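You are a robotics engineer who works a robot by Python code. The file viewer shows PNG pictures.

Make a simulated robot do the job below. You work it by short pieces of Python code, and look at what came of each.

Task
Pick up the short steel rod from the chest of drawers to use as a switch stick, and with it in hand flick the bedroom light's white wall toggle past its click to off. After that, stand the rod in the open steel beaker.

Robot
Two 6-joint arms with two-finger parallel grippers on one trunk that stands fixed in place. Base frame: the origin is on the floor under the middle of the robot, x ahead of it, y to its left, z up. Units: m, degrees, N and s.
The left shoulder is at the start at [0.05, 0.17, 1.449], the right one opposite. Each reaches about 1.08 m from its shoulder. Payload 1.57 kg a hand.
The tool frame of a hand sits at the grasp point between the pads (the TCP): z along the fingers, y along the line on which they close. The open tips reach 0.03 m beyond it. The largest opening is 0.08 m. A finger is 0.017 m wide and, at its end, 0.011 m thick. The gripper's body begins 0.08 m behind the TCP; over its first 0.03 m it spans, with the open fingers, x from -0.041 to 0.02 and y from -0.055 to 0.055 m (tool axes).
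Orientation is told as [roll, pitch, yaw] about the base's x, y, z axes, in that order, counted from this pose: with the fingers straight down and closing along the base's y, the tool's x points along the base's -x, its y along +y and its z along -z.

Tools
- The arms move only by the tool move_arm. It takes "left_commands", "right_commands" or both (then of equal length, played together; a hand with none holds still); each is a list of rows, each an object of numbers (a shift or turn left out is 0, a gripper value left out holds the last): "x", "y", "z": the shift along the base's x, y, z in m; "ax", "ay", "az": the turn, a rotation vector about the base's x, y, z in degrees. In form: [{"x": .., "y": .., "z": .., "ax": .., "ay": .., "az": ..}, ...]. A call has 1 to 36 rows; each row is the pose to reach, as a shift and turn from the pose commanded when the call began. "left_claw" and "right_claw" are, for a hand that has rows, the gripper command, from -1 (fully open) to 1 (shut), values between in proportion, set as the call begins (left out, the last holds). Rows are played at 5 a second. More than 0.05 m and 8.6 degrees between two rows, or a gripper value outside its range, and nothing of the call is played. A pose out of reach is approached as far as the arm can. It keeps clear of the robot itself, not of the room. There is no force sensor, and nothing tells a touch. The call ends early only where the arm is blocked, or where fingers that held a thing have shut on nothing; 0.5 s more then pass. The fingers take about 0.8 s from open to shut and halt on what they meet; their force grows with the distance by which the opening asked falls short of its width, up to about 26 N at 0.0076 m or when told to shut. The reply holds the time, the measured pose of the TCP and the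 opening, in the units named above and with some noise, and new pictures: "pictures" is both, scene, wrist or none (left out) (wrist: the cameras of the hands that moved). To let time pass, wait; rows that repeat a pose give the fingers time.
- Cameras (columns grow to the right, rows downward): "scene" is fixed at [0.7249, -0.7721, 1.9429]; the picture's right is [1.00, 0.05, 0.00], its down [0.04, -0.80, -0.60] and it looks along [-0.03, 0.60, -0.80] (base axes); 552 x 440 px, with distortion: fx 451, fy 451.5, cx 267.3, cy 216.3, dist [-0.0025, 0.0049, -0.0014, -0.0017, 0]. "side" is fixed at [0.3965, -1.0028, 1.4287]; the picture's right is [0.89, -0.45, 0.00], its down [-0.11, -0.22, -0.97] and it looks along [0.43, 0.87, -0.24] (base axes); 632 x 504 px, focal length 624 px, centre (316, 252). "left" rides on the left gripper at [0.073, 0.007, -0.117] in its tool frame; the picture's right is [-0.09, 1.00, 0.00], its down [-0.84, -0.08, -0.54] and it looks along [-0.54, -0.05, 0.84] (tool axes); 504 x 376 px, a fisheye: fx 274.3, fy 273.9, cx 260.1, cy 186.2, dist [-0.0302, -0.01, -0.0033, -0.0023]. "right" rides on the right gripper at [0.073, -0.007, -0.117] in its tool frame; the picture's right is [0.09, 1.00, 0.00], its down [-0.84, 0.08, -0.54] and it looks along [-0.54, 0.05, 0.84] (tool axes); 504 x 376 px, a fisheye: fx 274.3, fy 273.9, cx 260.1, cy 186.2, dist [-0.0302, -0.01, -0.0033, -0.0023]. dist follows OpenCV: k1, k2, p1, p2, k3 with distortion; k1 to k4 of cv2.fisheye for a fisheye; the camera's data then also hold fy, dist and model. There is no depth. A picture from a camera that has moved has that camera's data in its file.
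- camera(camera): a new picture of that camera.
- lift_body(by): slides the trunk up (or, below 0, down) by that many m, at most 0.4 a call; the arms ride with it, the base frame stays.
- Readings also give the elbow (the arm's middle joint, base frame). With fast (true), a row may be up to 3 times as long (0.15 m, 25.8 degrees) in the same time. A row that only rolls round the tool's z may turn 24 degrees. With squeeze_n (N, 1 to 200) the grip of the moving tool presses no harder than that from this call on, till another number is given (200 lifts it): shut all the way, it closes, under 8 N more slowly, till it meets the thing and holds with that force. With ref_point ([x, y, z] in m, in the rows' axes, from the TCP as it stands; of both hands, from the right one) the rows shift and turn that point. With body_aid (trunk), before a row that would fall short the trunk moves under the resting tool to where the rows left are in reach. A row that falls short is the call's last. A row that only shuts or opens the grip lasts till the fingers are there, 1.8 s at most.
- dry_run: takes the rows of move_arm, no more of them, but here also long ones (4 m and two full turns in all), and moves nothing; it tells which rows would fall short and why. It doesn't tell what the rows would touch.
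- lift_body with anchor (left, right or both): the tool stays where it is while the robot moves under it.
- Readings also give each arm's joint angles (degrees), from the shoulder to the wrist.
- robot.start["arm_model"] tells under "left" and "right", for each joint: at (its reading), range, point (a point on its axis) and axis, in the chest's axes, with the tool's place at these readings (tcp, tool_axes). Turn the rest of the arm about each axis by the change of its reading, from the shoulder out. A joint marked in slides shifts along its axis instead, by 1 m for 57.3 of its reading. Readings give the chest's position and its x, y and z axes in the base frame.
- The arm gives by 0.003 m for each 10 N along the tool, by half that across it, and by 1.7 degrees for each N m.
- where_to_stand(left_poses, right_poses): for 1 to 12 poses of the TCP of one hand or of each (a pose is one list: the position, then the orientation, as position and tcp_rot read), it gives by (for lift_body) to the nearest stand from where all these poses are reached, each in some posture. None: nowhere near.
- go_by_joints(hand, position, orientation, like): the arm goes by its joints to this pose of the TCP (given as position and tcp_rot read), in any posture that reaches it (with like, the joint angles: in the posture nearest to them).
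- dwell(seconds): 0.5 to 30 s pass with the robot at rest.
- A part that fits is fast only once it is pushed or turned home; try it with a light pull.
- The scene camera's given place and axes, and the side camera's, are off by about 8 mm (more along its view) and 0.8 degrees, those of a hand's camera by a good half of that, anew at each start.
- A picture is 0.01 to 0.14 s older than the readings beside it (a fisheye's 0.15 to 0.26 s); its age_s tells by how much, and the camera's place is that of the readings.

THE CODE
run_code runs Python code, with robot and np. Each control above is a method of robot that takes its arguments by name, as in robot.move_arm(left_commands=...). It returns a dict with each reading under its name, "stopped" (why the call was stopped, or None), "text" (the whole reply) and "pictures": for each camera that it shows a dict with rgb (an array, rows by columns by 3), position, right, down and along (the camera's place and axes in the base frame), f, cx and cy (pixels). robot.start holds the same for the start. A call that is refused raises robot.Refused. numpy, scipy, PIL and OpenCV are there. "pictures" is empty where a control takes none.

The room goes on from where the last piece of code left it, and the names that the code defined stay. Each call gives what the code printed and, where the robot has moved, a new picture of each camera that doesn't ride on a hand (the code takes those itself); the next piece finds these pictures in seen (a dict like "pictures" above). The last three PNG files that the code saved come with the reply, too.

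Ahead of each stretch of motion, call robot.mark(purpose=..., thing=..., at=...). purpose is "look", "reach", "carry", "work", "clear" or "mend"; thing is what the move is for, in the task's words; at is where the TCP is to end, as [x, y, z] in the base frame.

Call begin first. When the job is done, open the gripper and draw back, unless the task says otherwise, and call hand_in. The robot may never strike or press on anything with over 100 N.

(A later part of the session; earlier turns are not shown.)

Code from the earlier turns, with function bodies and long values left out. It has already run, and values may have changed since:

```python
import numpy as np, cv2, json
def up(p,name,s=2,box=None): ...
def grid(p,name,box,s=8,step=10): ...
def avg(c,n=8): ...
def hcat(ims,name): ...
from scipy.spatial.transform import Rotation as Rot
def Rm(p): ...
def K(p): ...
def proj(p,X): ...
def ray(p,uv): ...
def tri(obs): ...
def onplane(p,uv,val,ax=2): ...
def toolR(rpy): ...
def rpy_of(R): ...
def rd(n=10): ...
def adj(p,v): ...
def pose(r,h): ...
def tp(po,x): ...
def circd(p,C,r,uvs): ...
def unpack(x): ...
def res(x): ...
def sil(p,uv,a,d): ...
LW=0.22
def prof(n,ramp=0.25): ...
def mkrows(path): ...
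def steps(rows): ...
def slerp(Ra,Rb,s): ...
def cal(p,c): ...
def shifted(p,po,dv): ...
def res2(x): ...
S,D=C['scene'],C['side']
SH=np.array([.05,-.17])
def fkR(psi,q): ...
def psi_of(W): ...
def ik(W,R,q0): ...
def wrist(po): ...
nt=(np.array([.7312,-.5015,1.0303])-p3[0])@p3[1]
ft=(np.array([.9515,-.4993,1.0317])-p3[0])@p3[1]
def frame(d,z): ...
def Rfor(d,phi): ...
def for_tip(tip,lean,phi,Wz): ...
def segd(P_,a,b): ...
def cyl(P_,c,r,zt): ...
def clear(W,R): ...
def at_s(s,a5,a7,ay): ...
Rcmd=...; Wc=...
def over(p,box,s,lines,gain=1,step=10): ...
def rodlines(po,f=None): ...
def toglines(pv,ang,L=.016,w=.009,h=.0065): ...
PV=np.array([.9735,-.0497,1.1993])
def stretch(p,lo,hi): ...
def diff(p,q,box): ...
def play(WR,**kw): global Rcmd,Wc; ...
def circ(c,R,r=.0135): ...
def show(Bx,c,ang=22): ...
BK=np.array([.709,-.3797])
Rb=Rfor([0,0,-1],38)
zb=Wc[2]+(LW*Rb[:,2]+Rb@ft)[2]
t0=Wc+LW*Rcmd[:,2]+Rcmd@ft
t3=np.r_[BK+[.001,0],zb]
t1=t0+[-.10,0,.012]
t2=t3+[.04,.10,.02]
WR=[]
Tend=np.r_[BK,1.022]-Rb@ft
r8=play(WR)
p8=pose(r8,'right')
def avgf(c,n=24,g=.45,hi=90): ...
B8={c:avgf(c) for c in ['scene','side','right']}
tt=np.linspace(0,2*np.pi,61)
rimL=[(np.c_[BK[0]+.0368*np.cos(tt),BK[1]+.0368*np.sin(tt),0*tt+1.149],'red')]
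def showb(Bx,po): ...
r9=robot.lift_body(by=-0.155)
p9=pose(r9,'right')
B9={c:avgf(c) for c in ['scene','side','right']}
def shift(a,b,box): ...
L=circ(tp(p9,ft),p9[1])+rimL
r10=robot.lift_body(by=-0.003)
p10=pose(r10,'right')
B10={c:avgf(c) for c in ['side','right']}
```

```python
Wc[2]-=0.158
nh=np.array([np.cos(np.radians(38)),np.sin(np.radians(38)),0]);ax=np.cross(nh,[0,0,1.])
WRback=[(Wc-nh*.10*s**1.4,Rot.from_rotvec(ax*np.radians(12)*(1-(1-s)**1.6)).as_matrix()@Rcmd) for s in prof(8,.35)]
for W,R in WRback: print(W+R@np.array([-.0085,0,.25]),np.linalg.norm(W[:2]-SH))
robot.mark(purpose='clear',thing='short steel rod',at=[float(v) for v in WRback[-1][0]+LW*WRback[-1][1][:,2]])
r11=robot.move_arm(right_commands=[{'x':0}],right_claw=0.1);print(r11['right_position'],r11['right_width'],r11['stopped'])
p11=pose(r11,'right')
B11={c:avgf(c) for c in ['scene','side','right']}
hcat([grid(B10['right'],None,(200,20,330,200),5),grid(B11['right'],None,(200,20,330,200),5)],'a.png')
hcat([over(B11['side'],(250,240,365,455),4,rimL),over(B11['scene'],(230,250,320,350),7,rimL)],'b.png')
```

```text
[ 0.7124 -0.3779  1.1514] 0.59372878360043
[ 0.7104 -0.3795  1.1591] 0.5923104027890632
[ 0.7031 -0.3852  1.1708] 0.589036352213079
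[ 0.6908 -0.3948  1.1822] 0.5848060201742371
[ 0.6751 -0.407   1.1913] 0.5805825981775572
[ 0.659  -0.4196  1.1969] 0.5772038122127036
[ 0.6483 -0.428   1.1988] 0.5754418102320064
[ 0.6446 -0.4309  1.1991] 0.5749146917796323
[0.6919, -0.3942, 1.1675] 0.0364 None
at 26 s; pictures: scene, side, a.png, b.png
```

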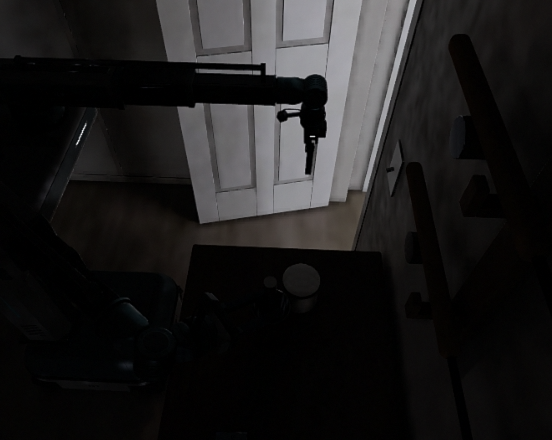

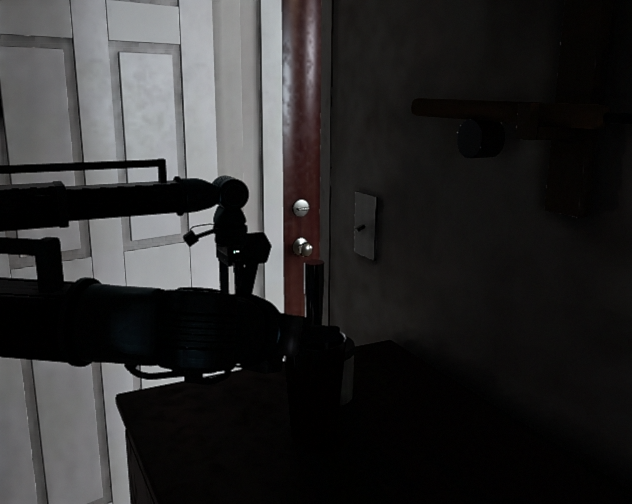

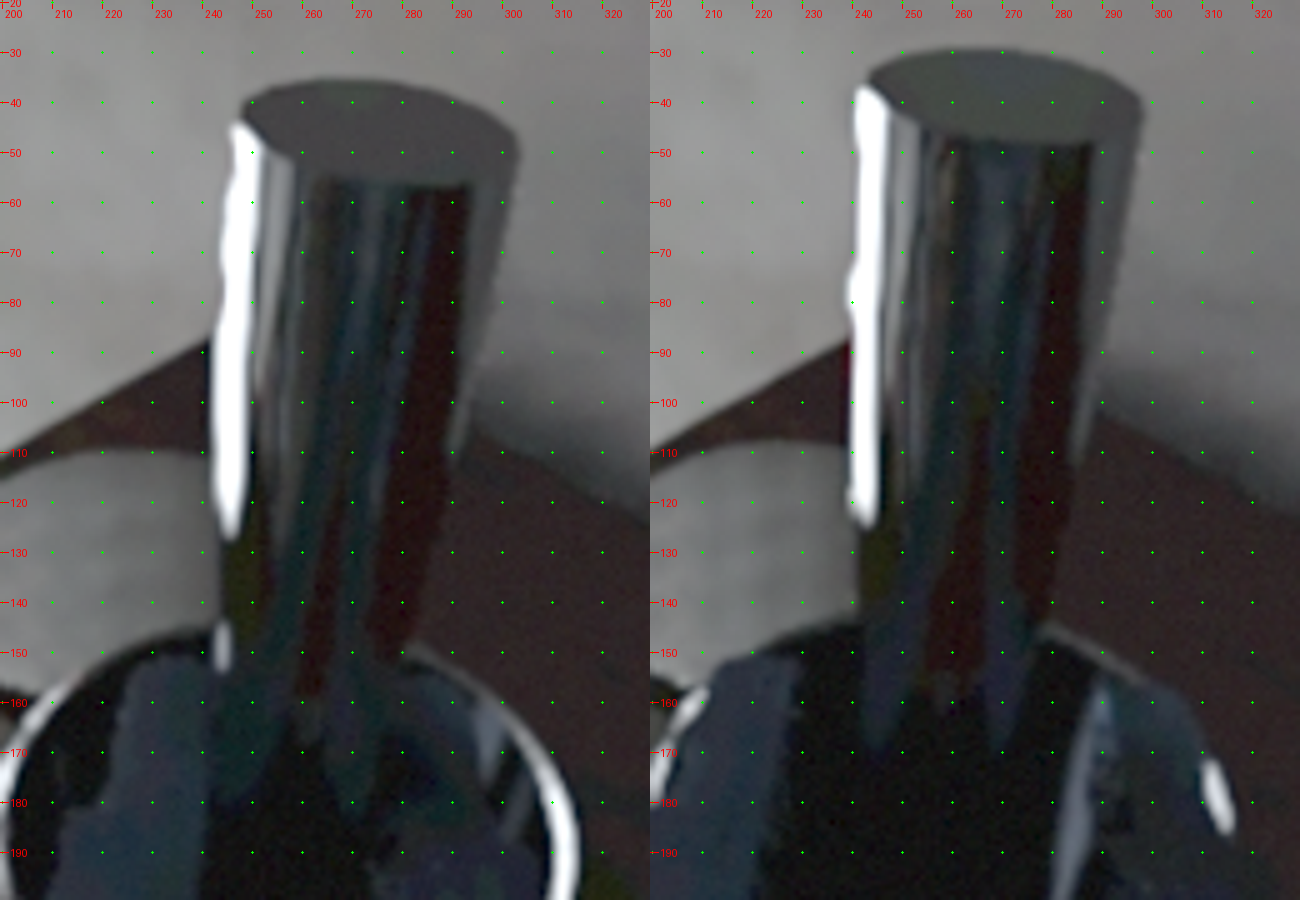

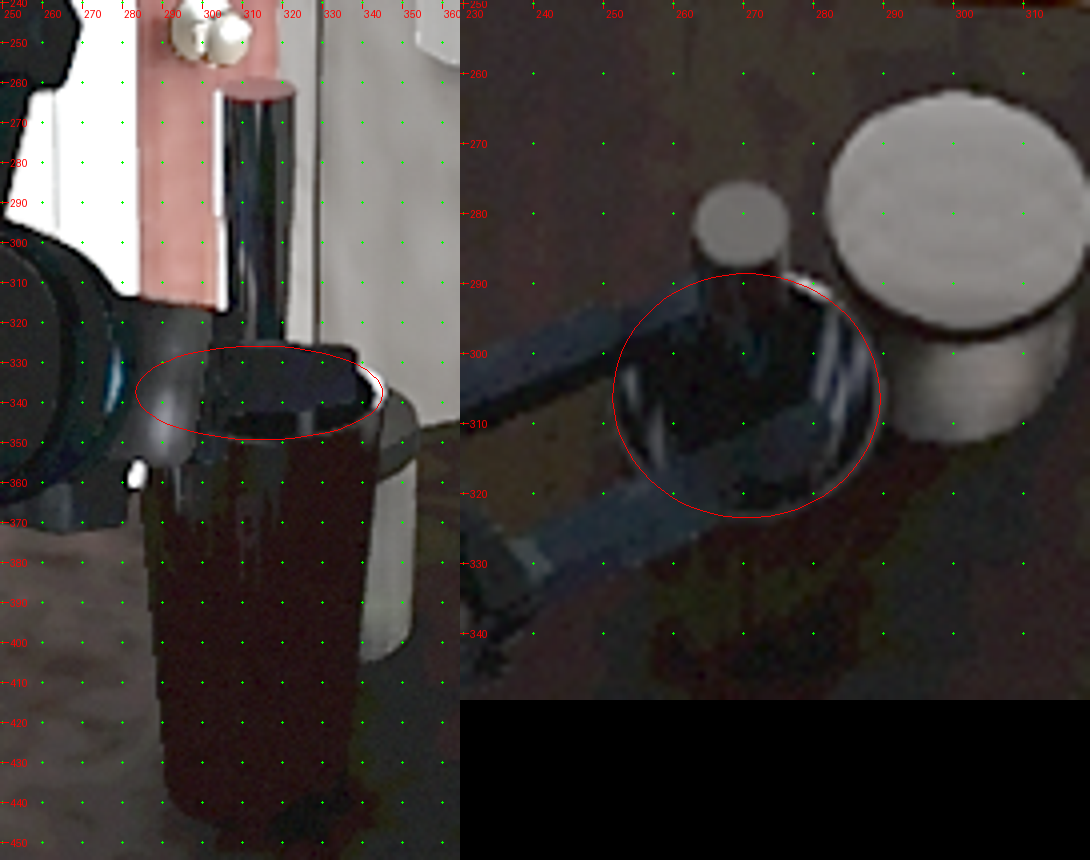

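```python
W00,R00=Wc.copy(),Rcmd.copy()
def bk(d,a): return (W00-nh*d,Rot.from_rotvec(ax*np.radians(a)).as_matrix()@R00)
e_=bk(.13,13)
robot.mark(purpose='clear',thing='short steel rod',at=[float(v) for v in e_[0]+LW*e_[1][:,2]])
r12=play([bk(.002,1.5),bk(.010,4.5),bk(.025,7)])
r13=play([bk(.045,9),bk(.075,11),bk(.105,12.3),bk(.123,12.8),bk(.13,13)],right_claw=-1)
B13={c:avgf(c) for c in ['scene','side','right']}
up(B13['side'],'a.png');up(B13['scene'],'b.png')
hcat([over(B13['side'],(345,205,382,245),14,toglines(PV,-22,w=.007)),over(B13['side'],(270,245,365,455),3,rimL),grid(B13['right'],None,(150,0,370,300),2,50)],'c.png')
print(tri([(S,(269.7,281.5)),(D,(314,262))]))
```

```text
(np.float64(0.01573337251696984), np.float64(2.999999999999998)) every row is in reach
None {'time_s': 27.0, 'right_position': [0.6785, -0.4043, 1.1923], 'right_tcp_rot': [-0.1, 77.4, -142.1], 'right_width': 0.0364, 'right_joint angles': [38.7, 0.0, 4.4, 6.2, 77.1, -77.0, 92.9]}
(np.float64(0.029711794403950498), np.float64(2.0)) every row is in reach
None {'time_s': 28.5, 'right_position': [0.5992, -0.4664, 1.2154], 'right_tcp_rot': [-0.5, 83.5, -142.7], 'right_width': 0.0801, 'right_joint angles': [48.8, 0.0, 4.0, 5.7, 83.5, -86.7, 90.4]}
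(array([ 0.7075, -0.3797,  1.2424]), [array([0.2, 0.1]), array([-0.3, -0.1])])
at 28 s; pictures: scene, side, a.png, b.png, c.png
```

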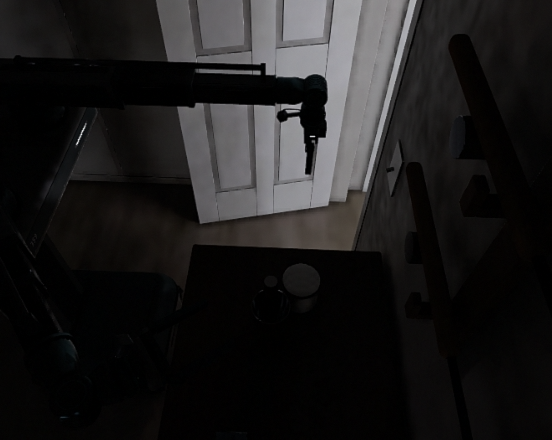

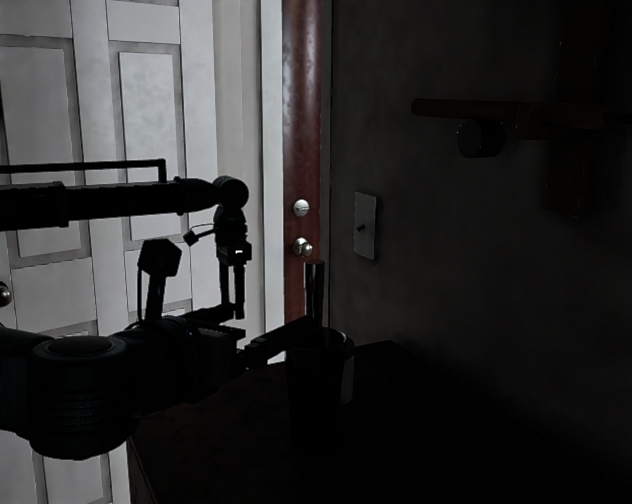

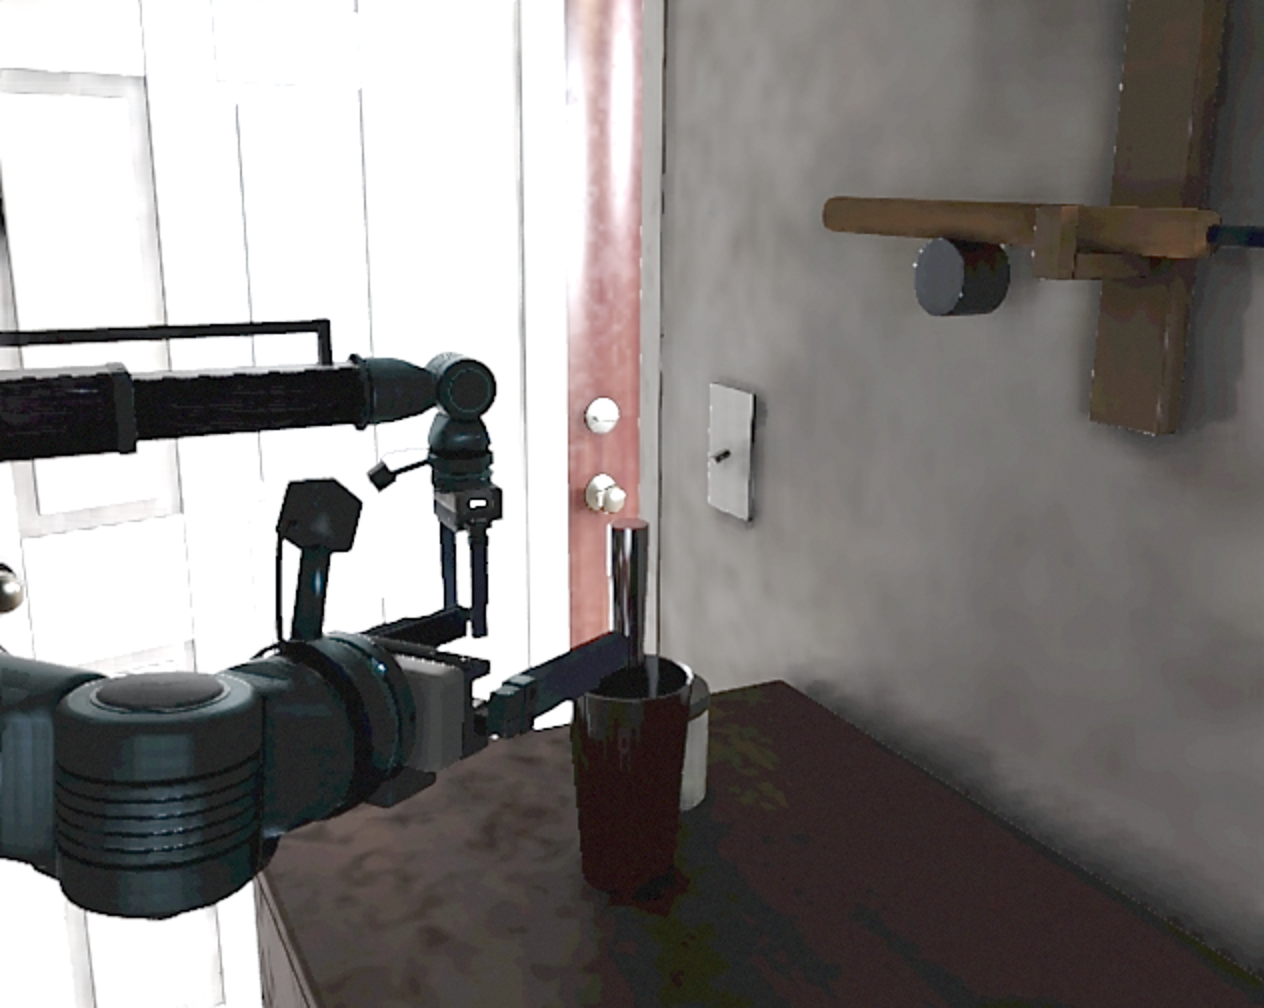

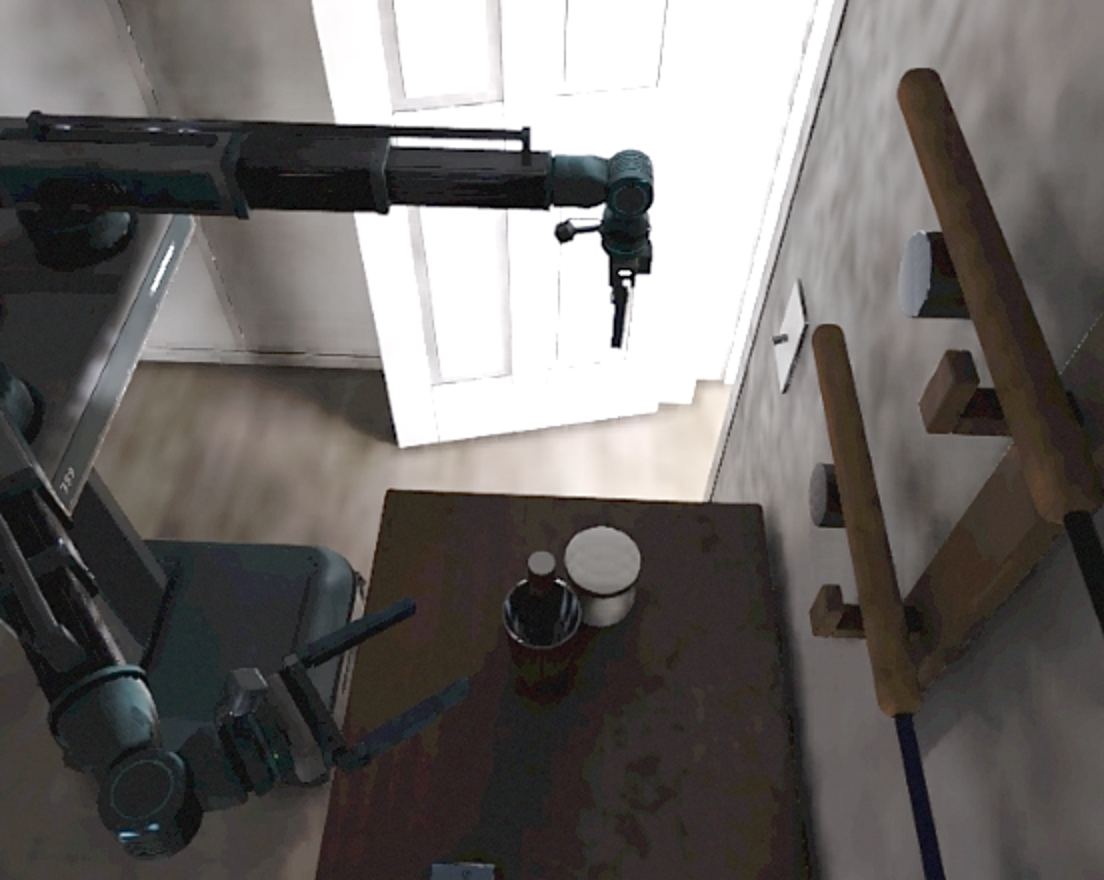

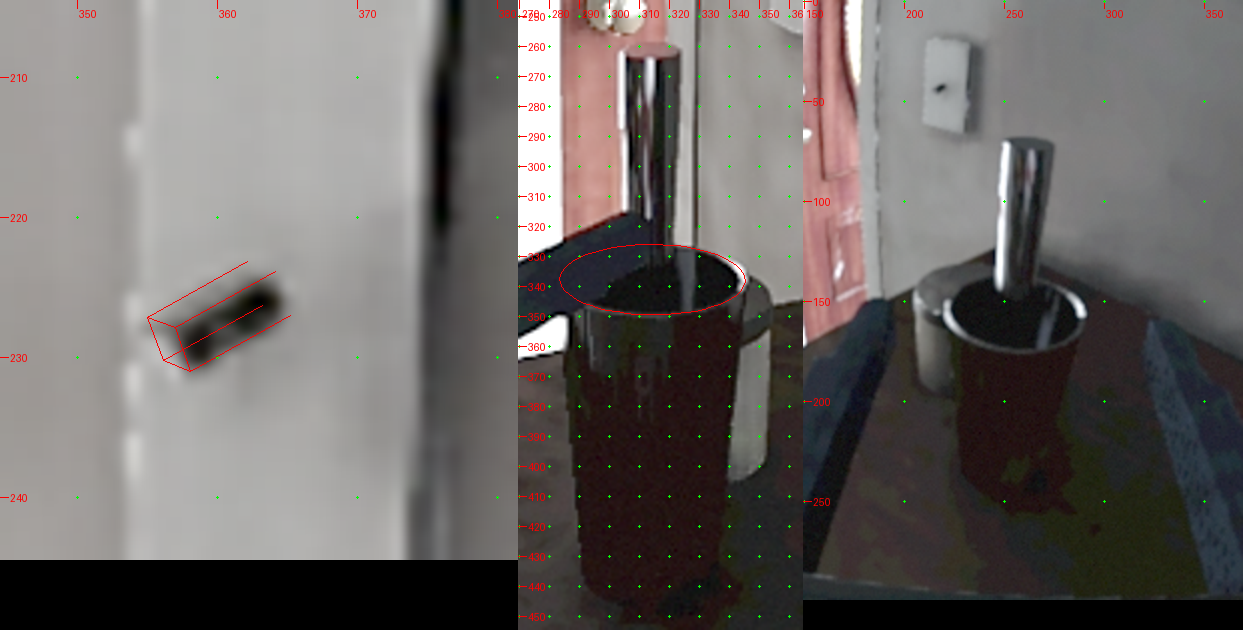

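Request:
hand_in()

```text
Handed in.
```

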